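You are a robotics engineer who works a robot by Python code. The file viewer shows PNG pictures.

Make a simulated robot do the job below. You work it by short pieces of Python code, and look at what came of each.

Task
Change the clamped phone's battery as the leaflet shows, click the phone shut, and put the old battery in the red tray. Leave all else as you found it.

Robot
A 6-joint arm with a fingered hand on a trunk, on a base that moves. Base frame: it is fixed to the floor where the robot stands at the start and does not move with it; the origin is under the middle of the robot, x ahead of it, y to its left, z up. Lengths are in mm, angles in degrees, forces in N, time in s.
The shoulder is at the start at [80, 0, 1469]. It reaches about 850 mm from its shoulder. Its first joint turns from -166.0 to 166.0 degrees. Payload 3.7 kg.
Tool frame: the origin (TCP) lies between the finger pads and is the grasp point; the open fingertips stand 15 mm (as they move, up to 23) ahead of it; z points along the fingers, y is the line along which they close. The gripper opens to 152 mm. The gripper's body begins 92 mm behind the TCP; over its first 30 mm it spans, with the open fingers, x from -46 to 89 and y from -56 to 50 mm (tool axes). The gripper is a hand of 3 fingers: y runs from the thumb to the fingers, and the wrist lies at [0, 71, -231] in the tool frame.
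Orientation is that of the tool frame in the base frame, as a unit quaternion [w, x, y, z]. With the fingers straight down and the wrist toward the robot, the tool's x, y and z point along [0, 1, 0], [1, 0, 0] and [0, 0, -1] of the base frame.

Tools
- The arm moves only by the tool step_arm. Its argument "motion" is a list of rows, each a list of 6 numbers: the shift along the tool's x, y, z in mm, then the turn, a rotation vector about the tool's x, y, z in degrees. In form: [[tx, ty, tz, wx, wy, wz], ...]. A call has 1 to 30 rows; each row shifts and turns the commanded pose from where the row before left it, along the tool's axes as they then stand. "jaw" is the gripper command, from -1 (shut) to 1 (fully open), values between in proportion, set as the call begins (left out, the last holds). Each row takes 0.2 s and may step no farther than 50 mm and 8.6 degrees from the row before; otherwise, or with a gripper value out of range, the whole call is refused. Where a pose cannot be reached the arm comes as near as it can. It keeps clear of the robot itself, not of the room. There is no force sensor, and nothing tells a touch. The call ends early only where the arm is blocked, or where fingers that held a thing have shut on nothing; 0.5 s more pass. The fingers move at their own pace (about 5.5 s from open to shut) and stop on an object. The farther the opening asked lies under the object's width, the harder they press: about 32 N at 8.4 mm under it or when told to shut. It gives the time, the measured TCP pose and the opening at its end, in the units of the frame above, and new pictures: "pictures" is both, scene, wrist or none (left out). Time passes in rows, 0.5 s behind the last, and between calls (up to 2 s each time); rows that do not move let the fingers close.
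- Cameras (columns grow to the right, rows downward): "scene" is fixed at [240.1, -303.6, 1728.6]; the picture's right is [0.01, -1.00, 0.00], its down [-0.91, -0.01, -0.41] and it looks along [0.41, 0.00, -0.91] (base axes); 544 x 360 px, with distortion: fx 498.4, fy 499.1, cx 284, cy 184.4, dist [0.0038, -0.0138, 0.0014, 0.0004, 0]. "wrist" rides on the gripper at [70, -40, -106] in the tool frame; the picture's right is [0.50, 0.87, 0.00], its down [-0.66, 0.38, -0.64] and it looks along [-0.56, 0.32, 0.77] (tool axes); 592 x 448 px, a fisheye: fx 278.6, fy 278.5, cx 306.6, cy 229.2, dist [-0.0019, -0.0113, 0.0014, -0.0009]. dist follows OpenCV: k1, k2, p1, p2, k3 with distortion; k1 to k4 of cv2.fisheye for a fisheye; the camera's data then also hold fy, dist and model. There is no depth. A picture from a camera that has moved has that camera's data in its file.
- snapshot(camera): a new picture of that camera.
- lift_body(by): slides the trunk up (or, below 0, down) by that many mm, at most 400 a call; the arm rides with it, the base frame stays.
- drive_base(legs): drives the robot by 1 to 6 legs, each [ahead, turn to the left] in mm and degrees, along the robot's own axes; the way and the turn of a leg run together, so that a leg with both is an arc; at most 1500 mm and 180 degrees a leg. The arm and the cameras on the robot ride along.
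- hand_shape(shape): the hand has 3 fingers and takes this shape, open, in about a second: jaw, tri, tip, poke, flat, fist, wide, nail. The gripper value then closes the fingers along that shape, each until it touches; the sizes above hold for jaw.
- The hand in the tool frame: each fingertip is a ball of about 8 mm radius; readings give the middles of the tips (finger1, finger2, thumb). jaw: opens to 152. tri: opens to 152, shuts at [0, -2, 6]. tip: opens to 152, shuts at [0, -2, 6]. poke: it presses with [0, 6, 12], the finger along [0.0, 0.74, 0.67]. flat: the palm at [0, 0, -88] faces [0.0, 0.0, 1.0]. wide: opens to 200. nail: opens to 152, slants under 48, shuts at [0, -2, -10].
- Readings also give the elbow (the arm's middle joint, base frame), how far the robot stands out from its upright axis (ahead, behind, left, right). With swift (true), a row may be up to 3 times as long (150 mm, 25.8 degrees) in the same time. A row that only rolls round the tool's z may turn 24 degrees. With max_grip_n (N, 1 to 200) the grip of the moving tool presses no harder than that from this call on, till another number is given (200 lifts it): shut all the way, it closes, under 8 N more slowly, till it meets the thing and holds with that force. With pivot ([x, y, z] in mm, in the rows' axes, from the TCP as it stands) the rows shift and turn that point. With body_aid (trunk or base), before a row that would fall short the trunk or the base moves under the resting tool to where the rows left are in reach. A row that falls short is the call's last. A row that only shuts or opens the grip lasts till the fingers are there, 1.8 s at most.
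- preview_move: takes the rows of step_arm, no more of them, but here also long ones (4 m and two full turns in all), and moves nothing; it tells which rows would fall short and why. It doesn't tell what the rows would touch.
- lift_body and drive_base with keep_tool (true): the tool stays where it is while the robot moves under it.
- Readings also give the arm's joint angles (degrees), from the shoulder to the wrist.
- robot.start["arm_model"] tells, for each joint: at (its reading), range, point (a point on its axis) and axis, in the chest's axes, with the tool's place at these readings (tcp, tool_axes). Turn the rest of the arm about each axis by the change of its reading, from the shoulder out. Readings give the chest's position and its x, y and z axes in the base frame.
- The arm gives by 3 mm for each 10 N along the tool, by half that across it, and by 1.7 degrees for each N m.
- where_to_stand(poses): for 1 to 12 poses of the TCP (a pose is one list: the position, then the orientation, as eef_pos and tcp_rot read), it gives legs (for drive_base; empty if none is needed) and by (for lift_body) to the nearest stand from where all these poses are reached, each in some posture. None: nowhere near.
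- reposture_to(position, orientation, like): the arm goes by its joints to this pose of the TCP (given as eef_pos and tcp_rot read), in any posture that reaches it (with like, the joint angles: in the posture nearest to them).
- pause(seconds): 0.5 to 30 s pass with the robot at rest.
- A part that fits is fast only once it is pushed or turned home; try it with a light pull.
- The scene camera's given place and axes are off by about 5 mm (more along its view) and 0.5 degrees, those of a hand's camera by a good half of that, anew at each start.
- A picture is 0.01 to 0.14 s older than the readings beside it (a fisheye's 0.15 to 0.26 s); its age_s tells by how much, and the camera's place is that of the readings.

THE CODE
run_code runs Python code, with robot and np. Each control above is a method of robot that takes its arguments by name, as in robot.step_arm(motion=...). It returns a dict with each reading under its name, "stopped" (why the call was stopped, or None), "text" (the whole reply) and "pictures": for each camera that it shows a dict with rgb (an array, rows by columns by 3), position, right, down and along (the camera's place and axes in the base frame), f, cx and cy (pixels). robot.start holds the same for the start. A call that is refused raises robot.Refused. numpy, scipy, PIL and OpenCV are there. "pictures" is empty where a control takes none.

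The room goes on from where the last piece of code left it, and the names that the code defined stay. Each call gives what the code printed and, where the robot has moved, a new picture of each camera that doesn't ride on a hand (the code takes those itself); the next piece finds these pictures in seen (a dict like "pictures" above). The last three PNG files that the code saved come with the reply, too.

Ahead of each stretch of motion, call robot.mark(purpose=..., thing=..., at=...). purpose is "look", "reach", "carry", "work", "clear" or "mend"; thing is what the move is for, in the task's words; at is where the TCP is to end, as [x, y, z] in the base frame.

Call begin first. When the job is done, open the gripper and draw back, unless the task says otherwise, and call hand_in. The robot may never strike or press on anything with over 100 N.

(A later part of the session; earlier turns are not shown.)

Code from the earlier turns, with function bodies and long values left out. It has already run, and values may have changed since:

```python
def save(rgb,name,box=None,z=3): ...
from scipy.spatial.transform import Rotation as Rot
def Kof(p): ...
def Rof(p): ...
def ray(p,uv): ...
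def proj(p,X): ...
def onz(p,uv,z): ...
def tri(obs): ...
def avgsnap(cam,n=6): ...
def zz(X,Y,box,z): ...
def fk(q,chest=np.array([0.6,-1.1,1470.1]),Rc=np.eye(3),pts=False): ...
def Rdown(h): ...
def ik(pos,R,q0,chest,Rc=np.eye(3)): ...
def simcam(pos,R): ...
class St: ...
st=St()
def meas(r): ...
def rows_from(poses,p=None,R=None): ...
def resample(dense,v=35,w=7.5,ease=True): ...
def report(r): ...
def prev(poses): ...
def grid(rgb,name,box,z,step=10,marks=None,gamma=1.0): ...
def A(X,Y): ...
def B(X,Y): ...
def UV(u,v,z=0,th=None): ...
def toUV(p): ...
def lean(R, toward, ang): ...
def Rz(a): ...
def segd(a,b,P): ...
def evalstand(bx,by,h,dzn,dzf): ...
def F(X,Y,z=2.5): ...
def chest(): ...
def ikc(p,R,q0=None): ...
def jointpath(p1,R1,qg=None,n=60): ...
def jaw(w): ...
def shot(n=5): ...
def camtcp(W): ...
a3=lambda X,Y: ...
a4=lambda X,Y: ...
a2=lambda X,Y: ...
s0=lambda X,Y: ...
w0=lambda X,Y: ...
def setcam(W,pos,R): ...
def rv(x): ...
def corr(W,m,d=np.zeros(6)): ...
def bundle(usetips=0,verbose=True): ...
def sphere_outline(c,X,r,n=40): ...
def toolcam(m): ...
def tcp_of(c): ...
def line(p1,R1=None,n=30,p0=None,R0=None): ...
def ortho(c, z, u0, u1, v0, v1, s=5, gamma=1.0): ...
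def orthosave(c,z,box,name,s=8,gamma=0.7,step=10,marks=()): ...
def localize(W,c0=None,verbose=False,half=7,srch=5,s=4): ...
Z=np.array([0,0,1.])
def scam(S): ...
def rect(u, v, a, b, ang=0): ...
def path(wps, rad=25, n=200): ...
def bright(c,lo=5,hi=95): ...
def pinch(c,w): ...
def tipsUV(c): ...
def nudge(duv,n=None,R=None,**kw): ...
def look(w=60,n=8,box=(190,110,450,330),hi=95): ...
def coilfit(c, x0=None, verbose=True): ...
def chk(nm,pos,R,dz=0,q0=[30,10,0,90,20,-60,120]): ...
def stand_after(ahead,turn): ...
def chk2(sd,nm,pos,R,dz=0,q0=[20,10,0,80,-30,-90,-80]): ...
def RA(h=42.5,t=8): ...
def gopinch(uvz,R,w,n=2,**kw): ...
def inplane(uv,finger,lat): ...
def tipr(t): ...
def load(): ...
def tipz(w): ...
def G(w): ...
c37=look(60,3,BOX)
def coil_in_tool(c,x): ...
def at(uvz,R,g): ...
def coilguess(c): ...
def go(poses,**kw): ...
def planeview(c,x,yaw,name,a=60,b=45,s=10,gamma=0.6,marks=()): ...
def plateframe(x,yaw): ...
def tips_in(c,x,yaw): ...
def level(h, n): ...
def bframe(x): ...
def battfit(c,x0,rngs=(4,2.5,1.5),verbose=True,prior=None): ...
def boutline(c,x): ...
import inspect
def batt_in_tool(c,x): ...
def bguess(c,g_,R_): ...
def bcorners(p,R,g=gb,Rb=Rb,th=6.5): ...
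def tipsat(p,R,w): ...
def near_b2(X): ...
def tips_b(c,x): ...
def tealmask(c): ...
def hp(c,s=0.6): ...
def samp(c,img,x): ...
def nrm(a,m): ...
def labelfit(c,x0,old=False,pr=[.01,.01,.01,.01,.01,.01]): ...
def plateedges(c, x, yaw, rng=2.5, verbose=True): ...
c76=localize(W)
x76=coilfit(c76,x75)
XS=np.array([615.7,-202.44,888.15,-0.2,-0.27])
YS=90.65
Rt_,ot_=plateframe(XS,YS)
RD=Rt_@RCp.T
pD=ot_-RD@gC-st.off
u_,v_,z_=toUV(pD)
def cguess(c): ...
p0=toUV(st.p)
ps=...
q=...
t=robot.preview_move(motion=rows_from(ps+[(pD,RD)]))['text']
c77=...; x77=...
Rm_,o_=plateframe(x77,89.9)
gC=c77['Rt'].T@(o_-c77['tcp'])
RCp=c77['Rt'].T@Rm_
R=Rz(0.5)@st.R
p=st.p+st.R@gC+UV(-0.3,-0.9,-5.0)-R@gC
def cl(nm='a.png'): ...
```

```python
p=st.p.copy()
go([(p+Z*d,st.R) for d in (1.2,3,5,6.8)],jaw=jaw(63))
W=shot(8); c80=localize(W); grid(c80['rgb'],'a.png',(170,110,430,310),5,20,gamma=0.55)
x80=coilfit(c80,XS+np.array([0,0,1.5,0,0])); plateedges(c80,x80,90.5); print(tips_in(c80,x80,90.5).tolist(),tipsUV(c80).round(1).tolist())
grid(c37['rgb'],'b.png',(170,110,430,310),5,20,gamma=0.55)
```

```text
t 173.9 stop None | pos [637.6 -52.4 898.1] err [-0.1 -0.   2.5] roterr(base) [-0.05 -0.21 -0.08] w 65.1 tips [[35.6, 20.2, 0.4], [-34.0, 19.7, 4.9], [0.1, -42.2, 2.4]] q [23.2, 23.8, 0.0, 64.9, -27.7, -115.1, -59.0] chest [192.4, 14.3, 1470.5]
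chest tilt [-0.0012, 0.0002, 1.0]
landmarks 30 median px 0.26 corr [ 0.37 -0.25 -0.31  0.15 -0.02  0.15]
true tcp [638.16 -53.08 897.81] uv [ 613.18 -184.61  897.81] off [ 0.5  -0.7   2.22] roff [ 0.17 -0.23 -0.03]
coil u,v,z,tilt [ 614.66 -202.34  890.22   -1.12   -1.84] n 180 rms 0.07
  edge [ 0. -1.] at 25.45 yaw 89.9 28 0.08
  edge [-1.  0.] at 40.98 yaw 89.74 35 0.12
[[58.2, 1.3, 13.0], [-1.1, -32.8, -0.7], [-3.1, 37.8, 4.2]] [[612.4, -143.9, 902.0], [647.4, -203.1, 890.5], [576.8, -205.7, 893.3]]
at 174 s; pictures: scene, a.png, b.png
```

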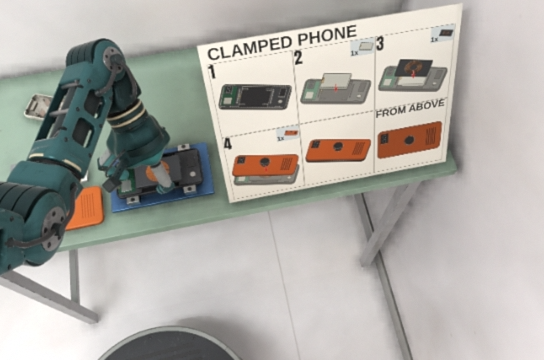

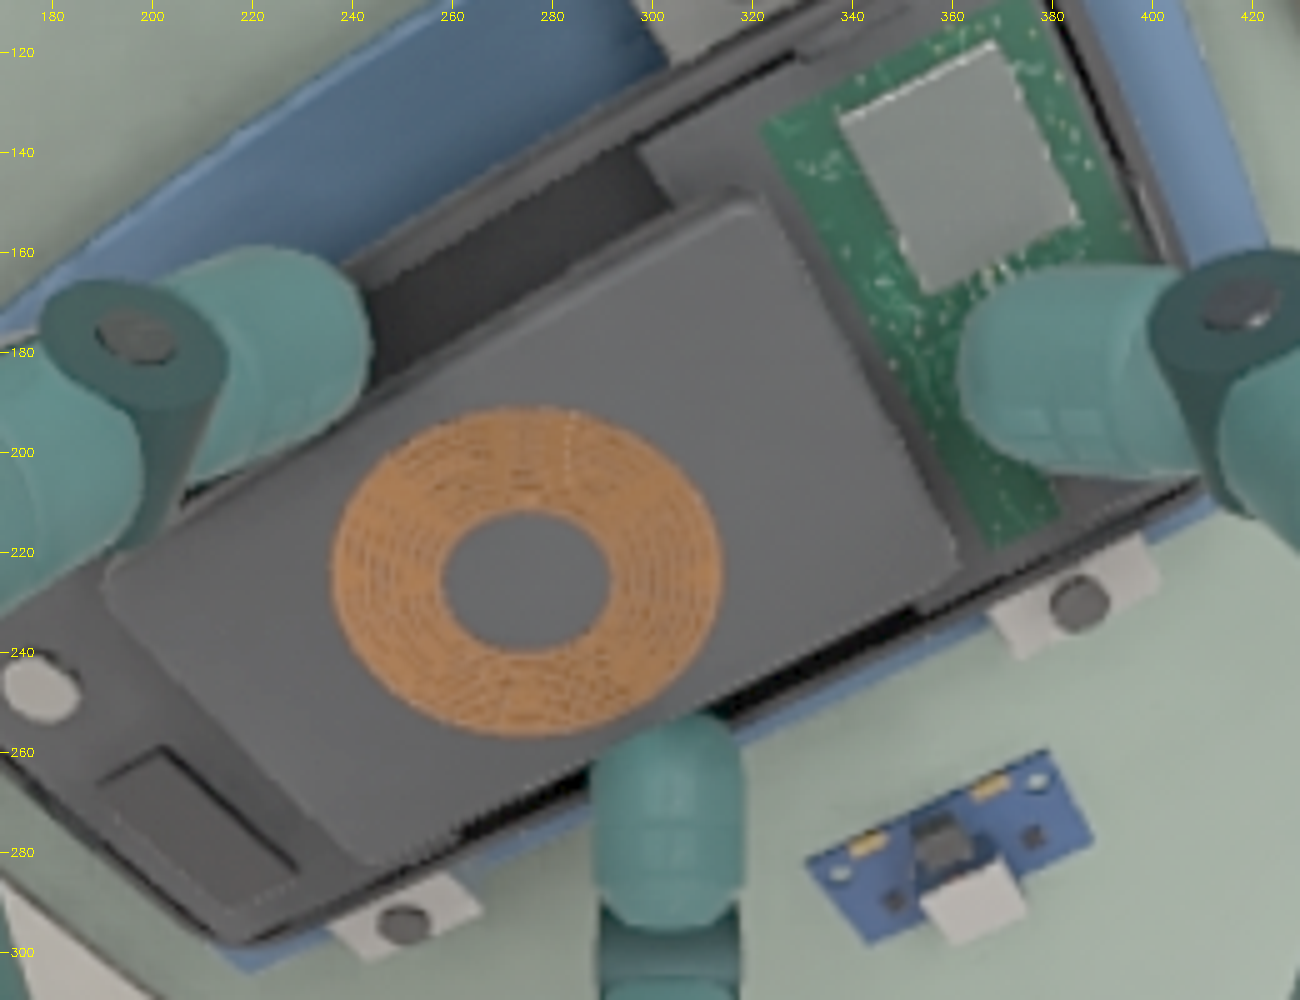

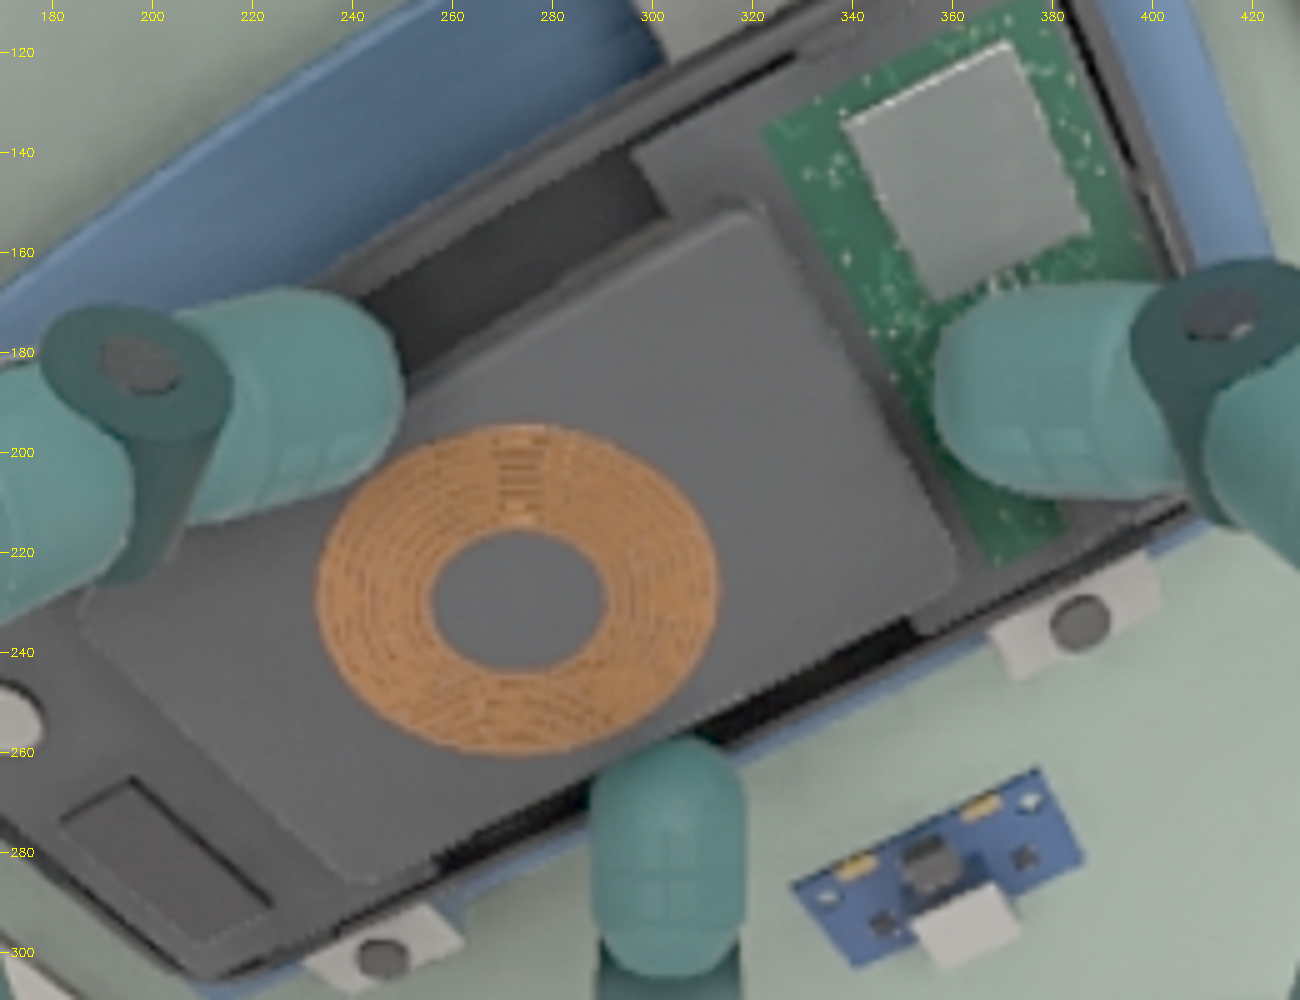

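```python
robot.mark(purpose='work',thing='coil plate',at=(st.p-Z*8).round(1).tolist())
p=st.p+UV(0,0,-0.9)
go([(p,st.R)]*6,jaw=jaw(46),max_grip_n=7.5)
W=shot(8); c81=localize(W); grid(c81['rgb'],'a.png',(170,110,430,310),5,20,gamma=0.55)
x81=coilfit(c81,XS+np.array([0,0,4,0,0])); plateedges(c81,x81,90.5); print(tips_in(c81,x81,90.5).tolist(),tipsUV(c81).round(1).tolist())
```

```text
t 176.4 stop None | pos [637.2 -51.4 895.9] err [-0.5  1.   1.2] roterr(base) [-0.02  0.15 -0.06] w 48.1 tips [[27.4, 16.1, -9.8], [-28.3, 16.5, -10.6], [0.0, -31.0, -10.7]] q [23.2, 23.9, 0.0, 63.9, -27.6, -114.5, -58.8] chest [194.6, 14.7, 1469.9]
chest tilt [0.0, 0.0, 1.0]
landmarks 30 median px 0.23 corr [ 0.16 -0.41 -0.29  0.06 -0.17  0.06]
true tcp [637.46 -53.2  894.22] uv [ 612.47 -184.58  894.22] off [-0.2  -0.82 -0.47] roff [0.23 0.09 0.  ]
coil u,v,z,tilt [ 608.96 -202.09  889.7    -0.8    -4.54] n 146 rms 0.1
  edge [ 0. -1.] at 25.23 yaw 90.44 34 0.1
  edge [-1.  0.] at 40.77 yaw 90.77 28 0.07
[[47.7, -5.4, 18.2], [0.1, -33.2, 10.3], [0.5, 21.9, 15.4]] [[612.5, -154.1, 907.6], [641.2, -201.6, 902.6], [585.9, -201.5, 903.4]]
at 176 s; pictures: scene, a.png
```

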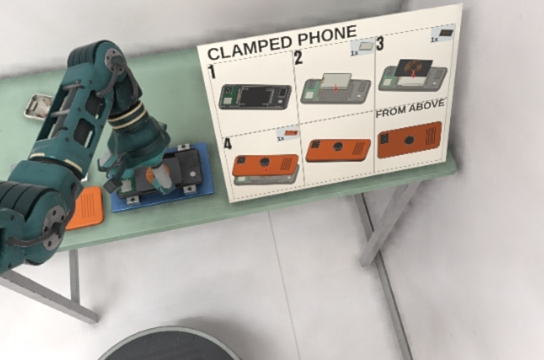

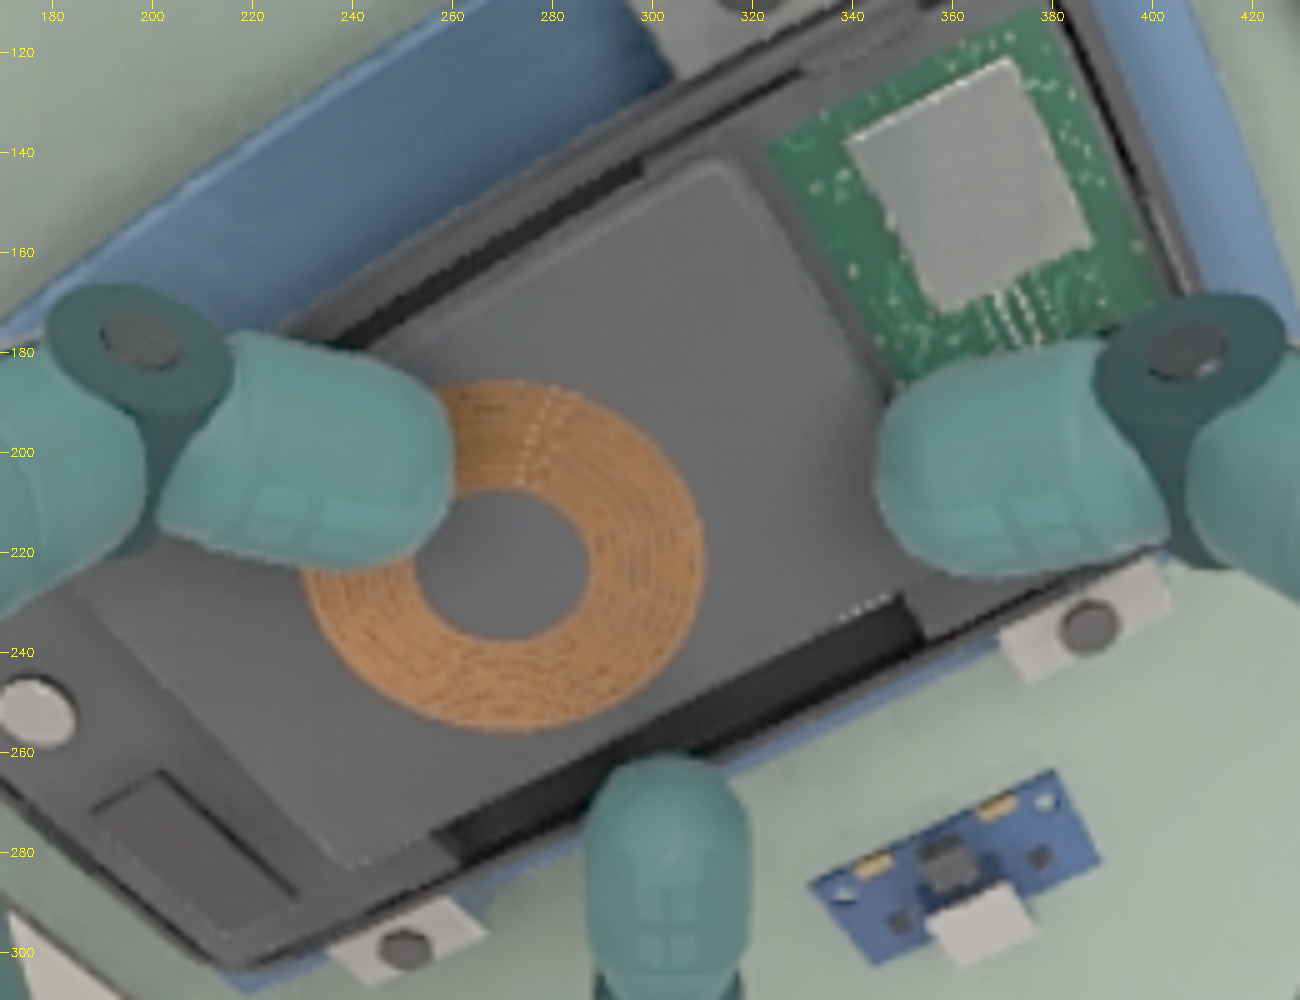

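```python
print(robot.preview_move(motion=[[0,0,0,0,0,0]])['text']); print([(st.p+st.R@np.array(t)).round(1).tolist() for t in st.r['fingertips']])
RP=Rdown(72); st.off=np.array([0.6,-0.8,-0.3])
pc=UV(609.2,-202.1,889.6)-st.off
robot.mark(purpose='mend',thing='coil plate',at=(pc+UV(6.8,0,0)).round(1).tolist())
ps=line(pc+Z*6,RP,8)[1:]+[(pc+Z*d,RP) for d in (3,1,0)]
prev(ps); go(ps,jaw=jaw(14),max_grip_n=16)
W=shot(8); c82=localize(W); grid(c82['rgb'],'a.png',(170,110,430,310),5,20,gamma=0.55)
print(tips_in(c82,x81,90.5).tolist(),tipsUV(c82).round(1).tolist()); plateedges(c82,x81,90.5); planeview(c82,x81,90.5,'b.png',marks=[rect(0,0,82.5,50.5)])
```

```text
every row is in reach
fingertips at the last pose, as now bent (base frame): [[633.0, -22.0, 908.0], [670.0, -62.0, 903.0], [615.0, -74.0, 903.0]]
[[631.3, -22.6, 907.9], [669.3, -63.0, 903.1], [615.2, -74.5, 903.9]]
every row is in reach
fingertips at the last pose, as now bent (base frame): [[618.0, -46.0, 900.0], [670.0, -63.0, 901.0], [628.0, -100.0, 900.0]]
t 178.8 stop None | pos [638.2 -69.1 889.2] err [ 0.9  1.1 -0.7] roterr(base) [ 0.1  -0.13 -0.06] w 14.0 tips [[13.2, 8.5, -10.2], [-13.2, 8.0, -11.0], [-0.2, -14.7, -9.4]] q [20.2, 16.0, 0.0, 74.9, -39.3, -98.7, -80.7] chest [194.2, 15.0, 1469.9]
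chest tilt [-0.0003, 0.0001, 1.0]
landmarks 28 median px 0.26 corr [-0.7  -1.01  1.12 -0.03  0.12  0.07]
true tcp [638.53 -70.72 889.06] uv [ 609.88 -201.93  889.06] off [ 1.23 -0.49 -0.84] roff [ 0.11  0.06 -0.09]
[[14.0, 5.3, 10.3], [0.2, -17.1, 9.0], [-12.8, 5.7, 9.0]] [[602.7, -188.0, 899.3], [625.3, -201.7, 900.0], [602.7, -214.8, 898.4]]
  edge [ 0. -1.] at 25.27 yaw 90.71 20 0.1
at 179 s; pictures: scene, a.png, b.png
```

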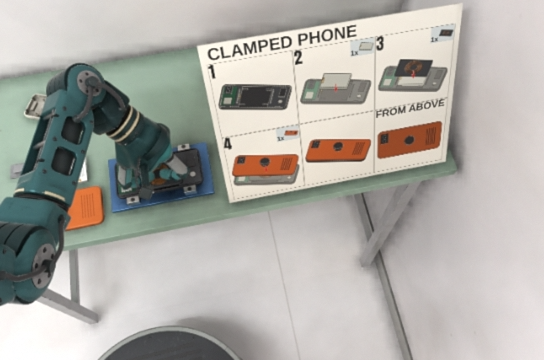

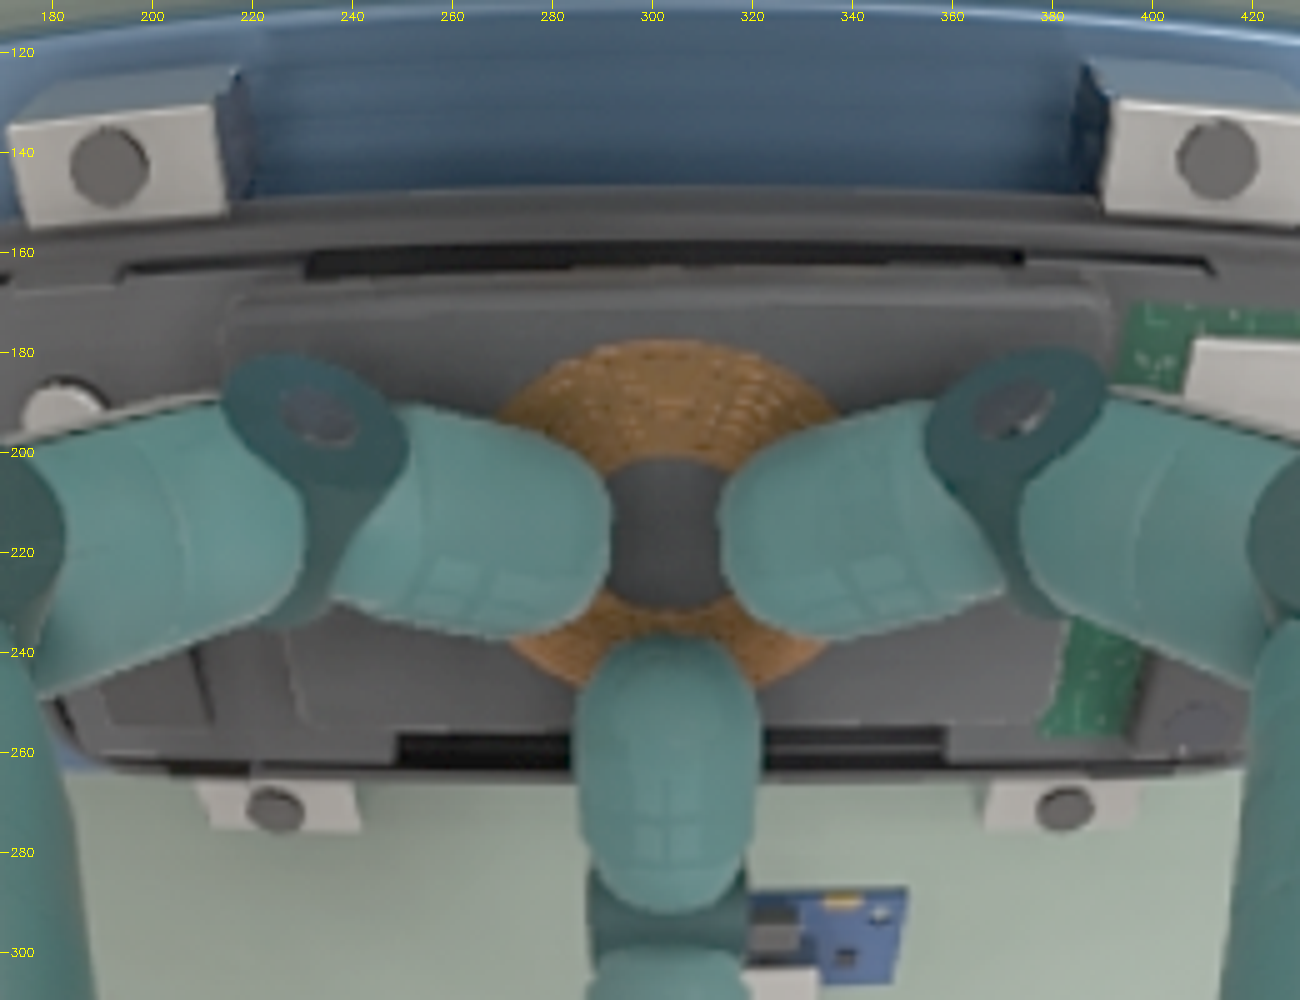

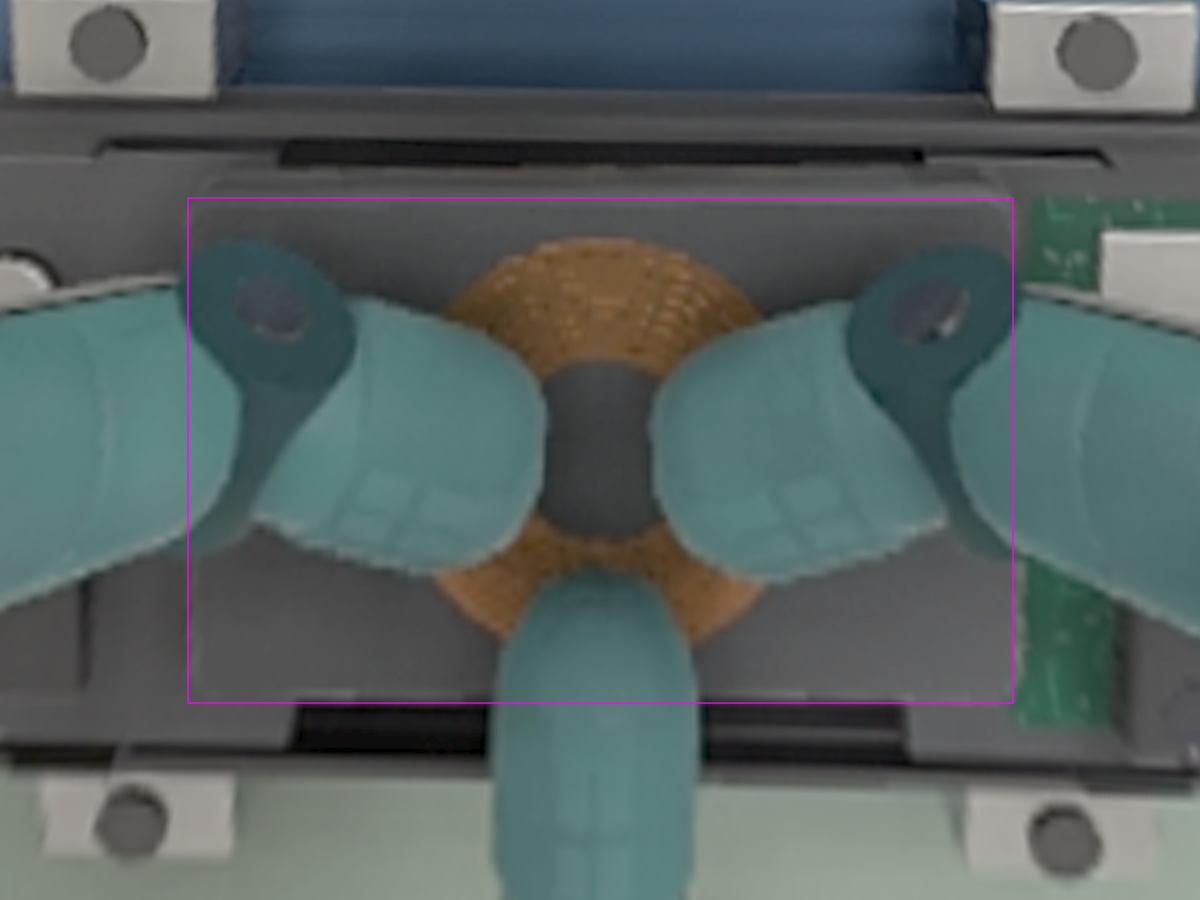

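```python
x82=coilfit(c82,x81)
nudge((6.8,-0.2,-0.4),n=4)
W=shot(8); c83=localize(W); grid(c83['rgb'],'a.png',(170,110,430,310),5,20,gamma=0.55)
x83=coilfit(c83,XS+np.array([-1,0,1,0,-1])); plateedges(c83,x83,90.5); print(tips_in(c83,x83,90.5).tolist()); planeview(c83,XS,90.5,'b.png',marks=[rect(0,0,82.5,50.5)])
```

```text
coil u,v,z,tilt [ 610.11 -201.93  888.18   -0.21   -6.82] n 76 rms 0.09
t 180.1 stop None | pos [643.9 -68.1 890. ] err [-0.1  0.9  0.5] roterr(base) [ 0.11 -0.02 -0.06] w 13.3 tips [[13.2, 8.5, -10.2], [-12.5, 6.2, -10.7], [-0.2, -14.7, -9.4]] q [19.9, 17.1, 0.0, 73.2, -39.2, -98.5, -80.2] chest [193.8, 14.7, 1469.7]
chest tilt [-0.0005, 0.0001, 1.0]
landmarks 30 median px 0.23 corr [ 0.14  0.97 -0.18 -0.02  0.06  0.07]
true tcp [643.69 -69.35 888.95] uv [ 615.2  -201.66  888.95] off [-0.31 -0.34 -0.55] roff [ 0.16  0.01 -0.1 ]
coil u,v,z,tilt [ 611.57 -201.68  887.7    -0.19   -7.56] n 78 rms 0.13
  edge [ 0. -1.] at 24.72 yaw 91.0 19 0.11
[[13.9, 1.9, 11.9], [-1.1, -19.0, 9.5], [-12.8, 2.3, 10.9]]
at 180 s; pictures: scene, a.png, b.png
```

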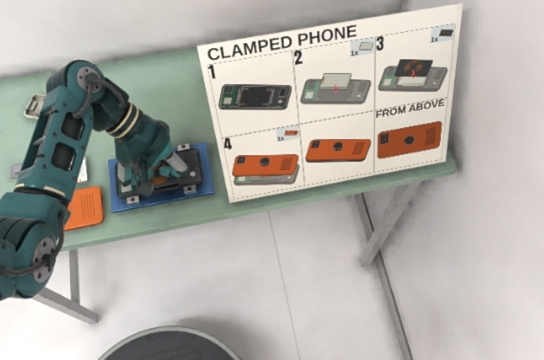

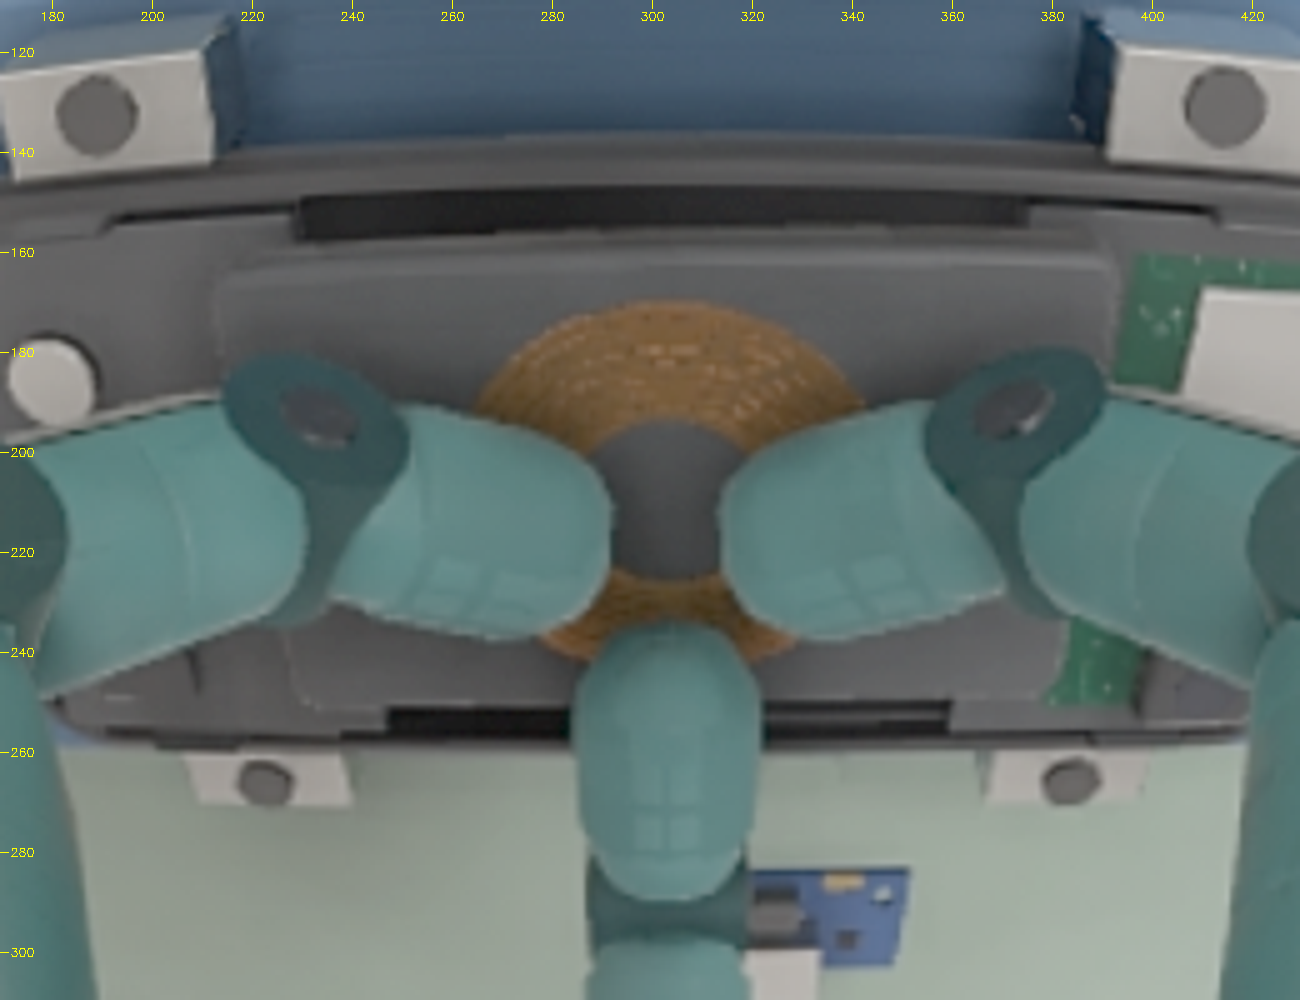

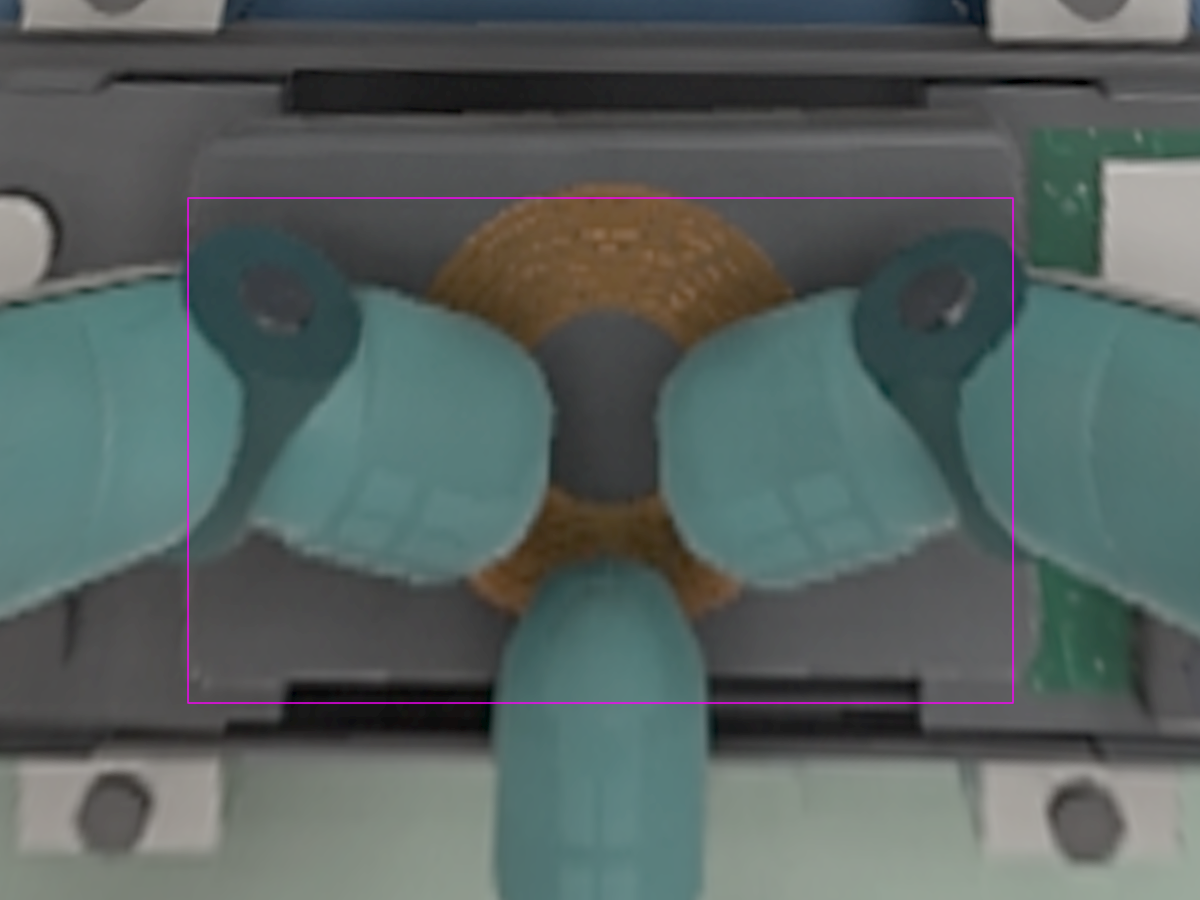

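```python
src=inspect.getsource(coilfit).replace('def coilfit(c,x0=None,verbose=True)','def coilfitp(c,x0,pr=(0,0,5,5,5),verbose=True)').replace('return np.linalg.norm(P-x[:3],axis=1)-rads','return np.r_[np.linalg.norm(P-x[:3],axis=1)-rads,(x-np.array(x0))*np.array(pr)]')
exec(src)
for c in (c82,c83): coilfitp(c,x81,(0,0,30,30,30))
nudge((5.0,-0.4,0.4),n=3)
W=shot(8); c84=localize(W); grid(c84['rgb'],'a.png',(170,110,430,310),5,20,gamma=0.55)
x84=coilfitp(c84,x81+np.array([4,0,0,0,0]),(0,0,30,30,30)); coilfit(c84,x84); plateedges(c84,x84,90.5); print(tips_in(c84,x84,90.5).tolist()); planeview(c84,XS,90.5,'b.png',marks=[rect(0,0,82.5,50.5)])
```

```text
coil u,v,z,tilt [ 608.98 -201.89  889.7    -0.8    -4.54] n 73 rms 0.1
coil u,v,z,tilt [ 610.2  -201.68  889.7    -0.8    -4.54] n 77 rms 0.14
t 181.3 stop None | pos [649.  -67.3 890.7] err [0.  1.1 0.8] roterr(base) [ 0.11 -0.02 -0.06] w 13.7 tips [[13.2, 8.5, -10.2], [-14.2, 7.5, -8.7], [-0.2, -14.7, -9.4]] q [19.8, 18.0, 0.0, 72.2, -39.2, -98.4, -80.0] chest [193.7, 14.7, 1469.7]
chest tilt [-0.0006, 0.0001, 1.0]
landmarks 32 median px 0.23 corr [-1.06 -0.4  -0.14  0.03 -0.14 -0.02]
true tcp [648.53 -69.02 890.51] uv [ 620.01 -202.35  890.51] off [-0.44 -0.66  0.61] roff [ 0.16 -0.07 -0.09]
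coil u,v,z,tilt [ 614.63 -201.88  889.7    -0.8    -4.54] n 82 rms 0.15
coil u,v,z,tilt [ 614.57 -201.88  889.74   -0.66   -3.19] n 82 rms 0.12
  edge [ 0. -1.] at 24.29 yaw 87.02 14 0.85
[[13.3, 0.8, 11.3], [-1.4, -22.1, 7.8], [-13.4, 1.1, 10.1]]
at 181 s; pictures: scene, a.png, b.png
```

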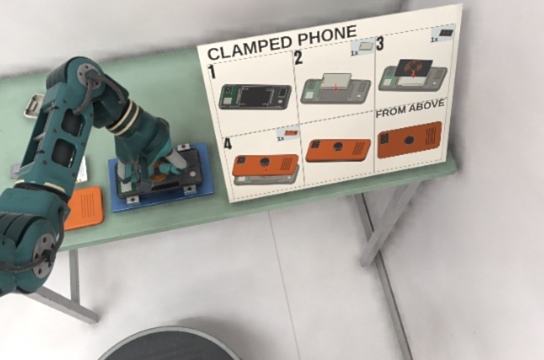

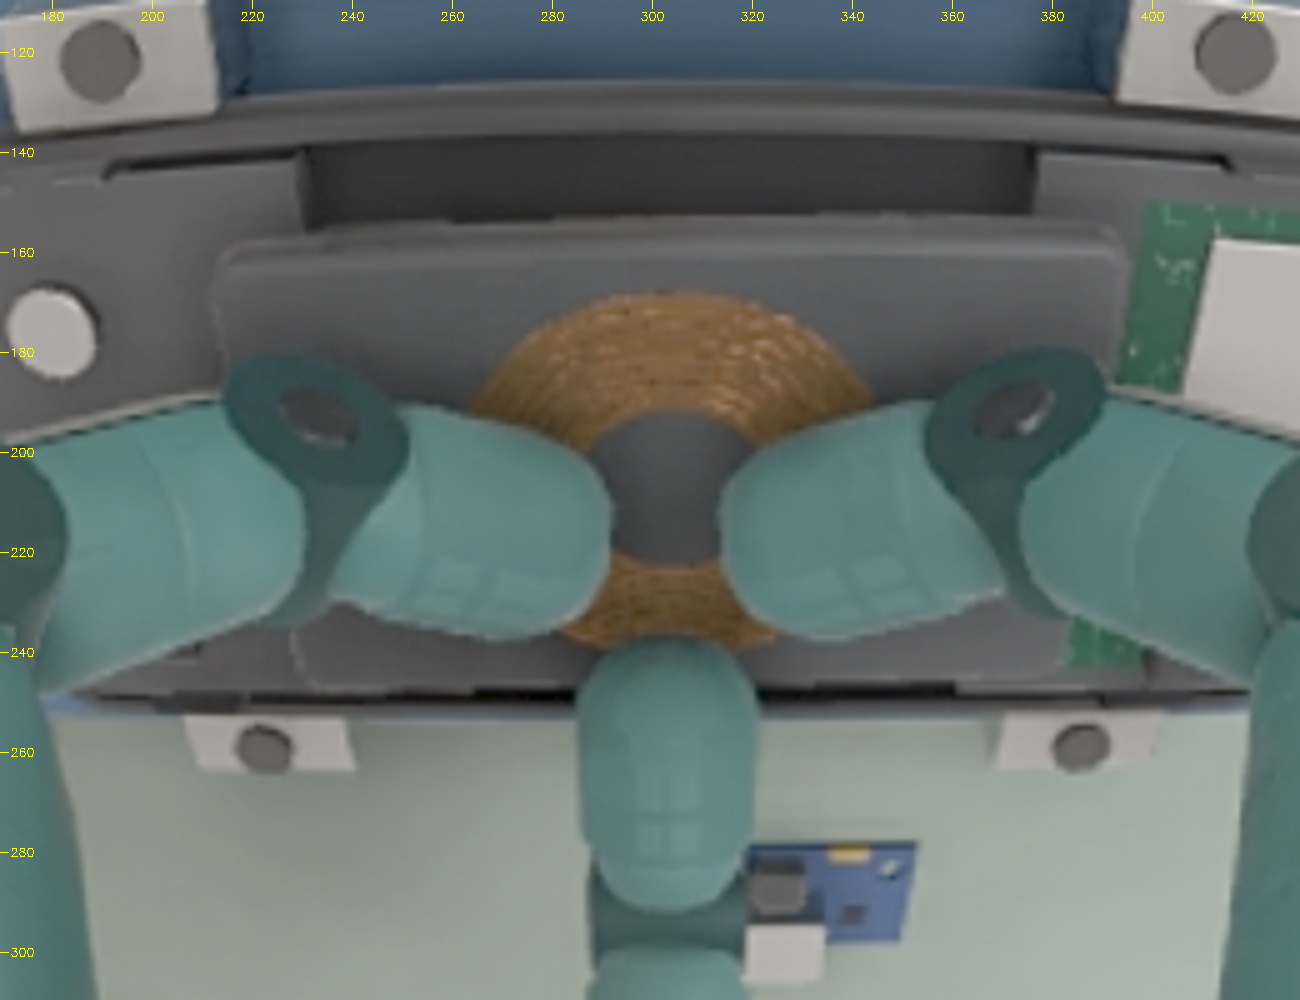

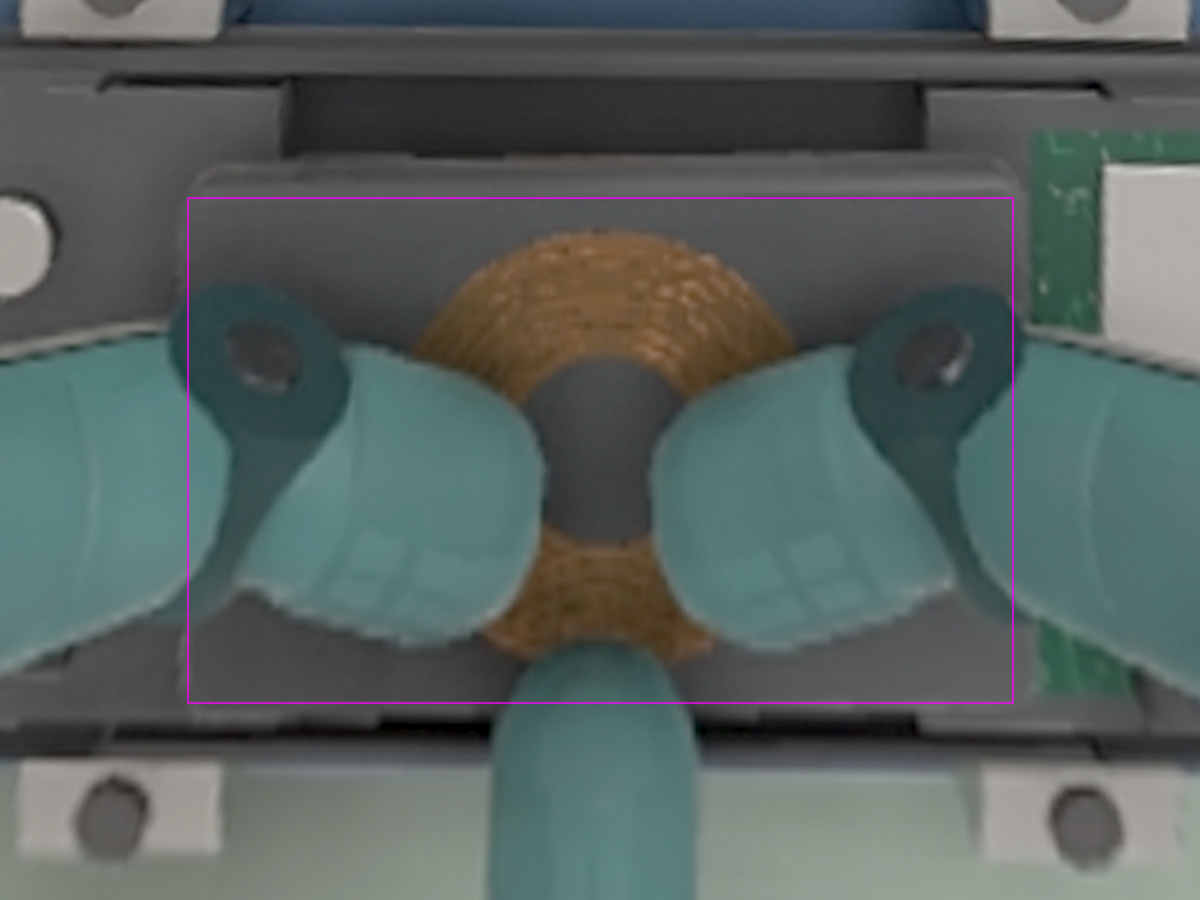

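```python
nudge((1.7,-0.6,-0.6),n=2)
W=shot(8); c85=localize(W); grid(c85['rgb'],'a.png',(170,110,430,310),5,20,gamma=0.55)
x85=coilfit(c85,np.array([615.4,-202.3,889,-0.4,-2])); plateedges(c85,x85,90.5); print(tipsUV(c85).round(1).tolist()); planeview(c85,XS,90.5,'b.png',marks=[rect(0,0,82.5,50.5)])
```

```text
t 182.2 stop None | pos [649.6 -67.4 889.8] err [-1.2  1.2  0.5] roterr(base) [ 0.11 -0.02 -0.06] w 13.8 tips [[13.2, 8.5, -10.2], [-14.2, 7.5, -8.7], [-0.2, -14.7, -9.4]] q [19.7, 18.3, 0.0, 71.3, -39.1, -98.1, -79.6] chest [195.1, 13.8, 1469.4]
chest tilt [0.0, 0.0, 1.0]
landmarks 33 median px 0.25 corr [ 0.27 -1.65  0.49  0.01 -0.03  0.03]
true tcp [650.63 -68.79 888.45] uv [ 622.11 -202.56  888.45] off [-0.14 -0.2  -0.85] roff [ 0.16  0.06 -0.11]
coil u,v,z,tilt [ 616.78 -202.4   887.83   -0.62   -1.1 ] n 81 rms 0.09
  edge [ 0. -1.] at 25.34 yaw 90.53 27 0.18
[[615.0, -188.6, 898.7], [638.2, -203.2, 897.1], [614.9, -215.4, 897.8]]
at 182 s; pictures: scene, a.png, b.png
```

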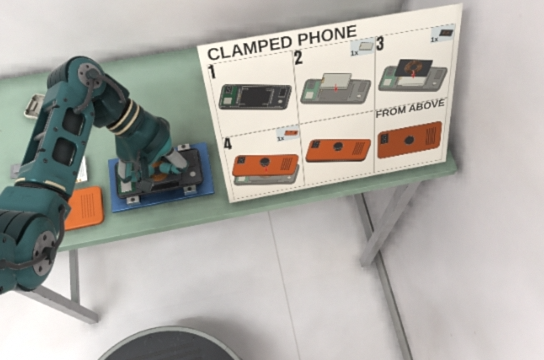

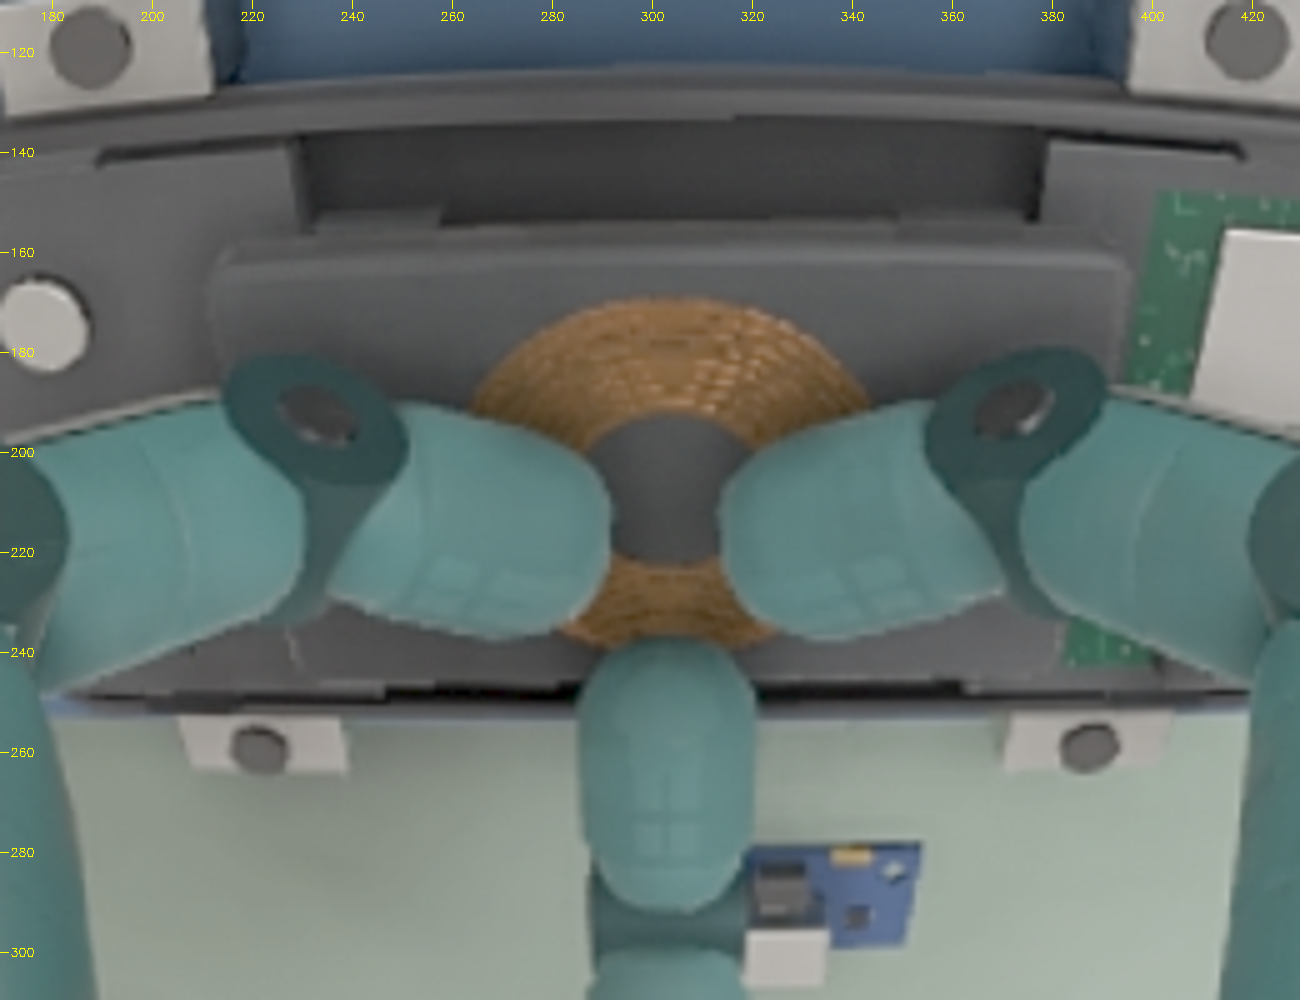

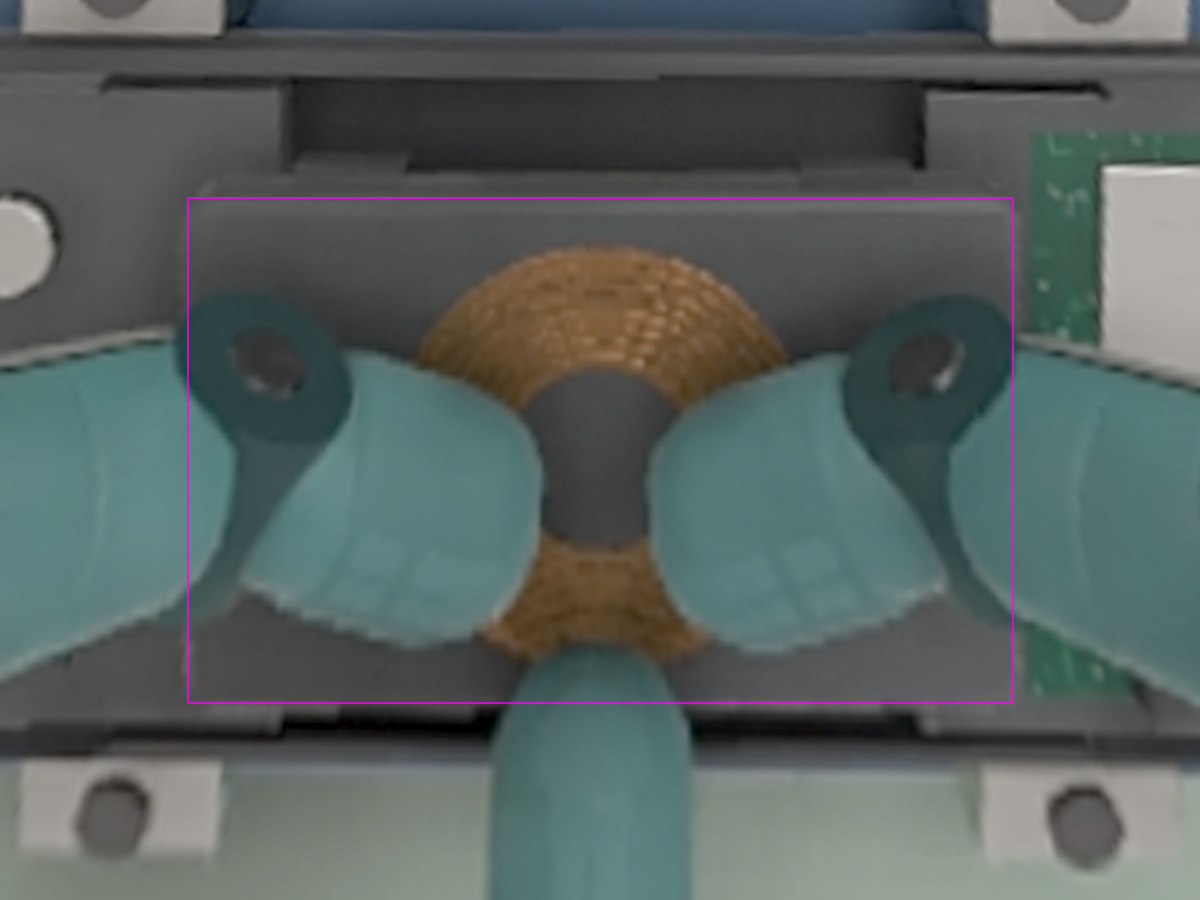

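```python
robot.mark(purpose='work',thing='coil plate',at=(st.p-Z*3).round(1).tolist())
nudge((-0.8,0,-9.0),n=4)
W=shot(8); c86=localize(W); grid(c86['rgb'],'a.png',(170,110,430,310),5,20,gamma=0.55)
x86=coilfit(c86,XS); coilfitp(c86,XS,(0,0,30,30,30)); coilfitp(c85,XS,(0,0,30,30,30)); plateedges(c86,x86,90.5); print(tipsUV(c86).round(1).tolist()); planeview(c86,XS,90.5,'b.png',marks=[rect(0,0,82.5,50.5)])
```

```text
t 183.4 stop None | pos [651.5 -67.4 885.9] err [1.5 1.4 5.6] roterr(base) [-0.15 -0.21 -0.19] w 15.5 tips [[13.5, 8.9, -11.1], [-13.0, 8.0, -11.4], [-0.4, -14.9, -10.4]] q [19.6, 18.7, 0.0, 69.8, -39.2, -97.3, -78.7] chest [191.4, 13.6, 1470.6]
chest tilt [-0.0017, -0.0001, 1.0]
landmarks 33 median px 0.32 corr [-0.53 -0.97  0.22 -0.02  0.11  0.01]
true tcp [650.8  -69.01 885.79] uv [ 622.23 -202.81  885.79] off [ 0.82 -0.25  5.49] roff [-0.07 -0.07 -0.23]
coil u,v,z,tilt [ 617.   -202.46  886.32   -0.65   -1.73] n 77 rms 0.1
coil u,v,z,tilt [ 615.77 -202.39  888.15   -0.2    -0.27] n 77 rms 0.12
coil u,v,z,tilt [ 616.55 -202.38  888.15   -0.2    -0.27] n 79 rms 0.09
  edge [ 0. -1.] at 24.91 yaw 90.71 24 0.08
[[615.0, -188.3, 896.9], [637.5, -202.4, 897.2], [615.1, -215.9, 896.2]]
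at 183 s; pictures: scene, a.png, b.png
```

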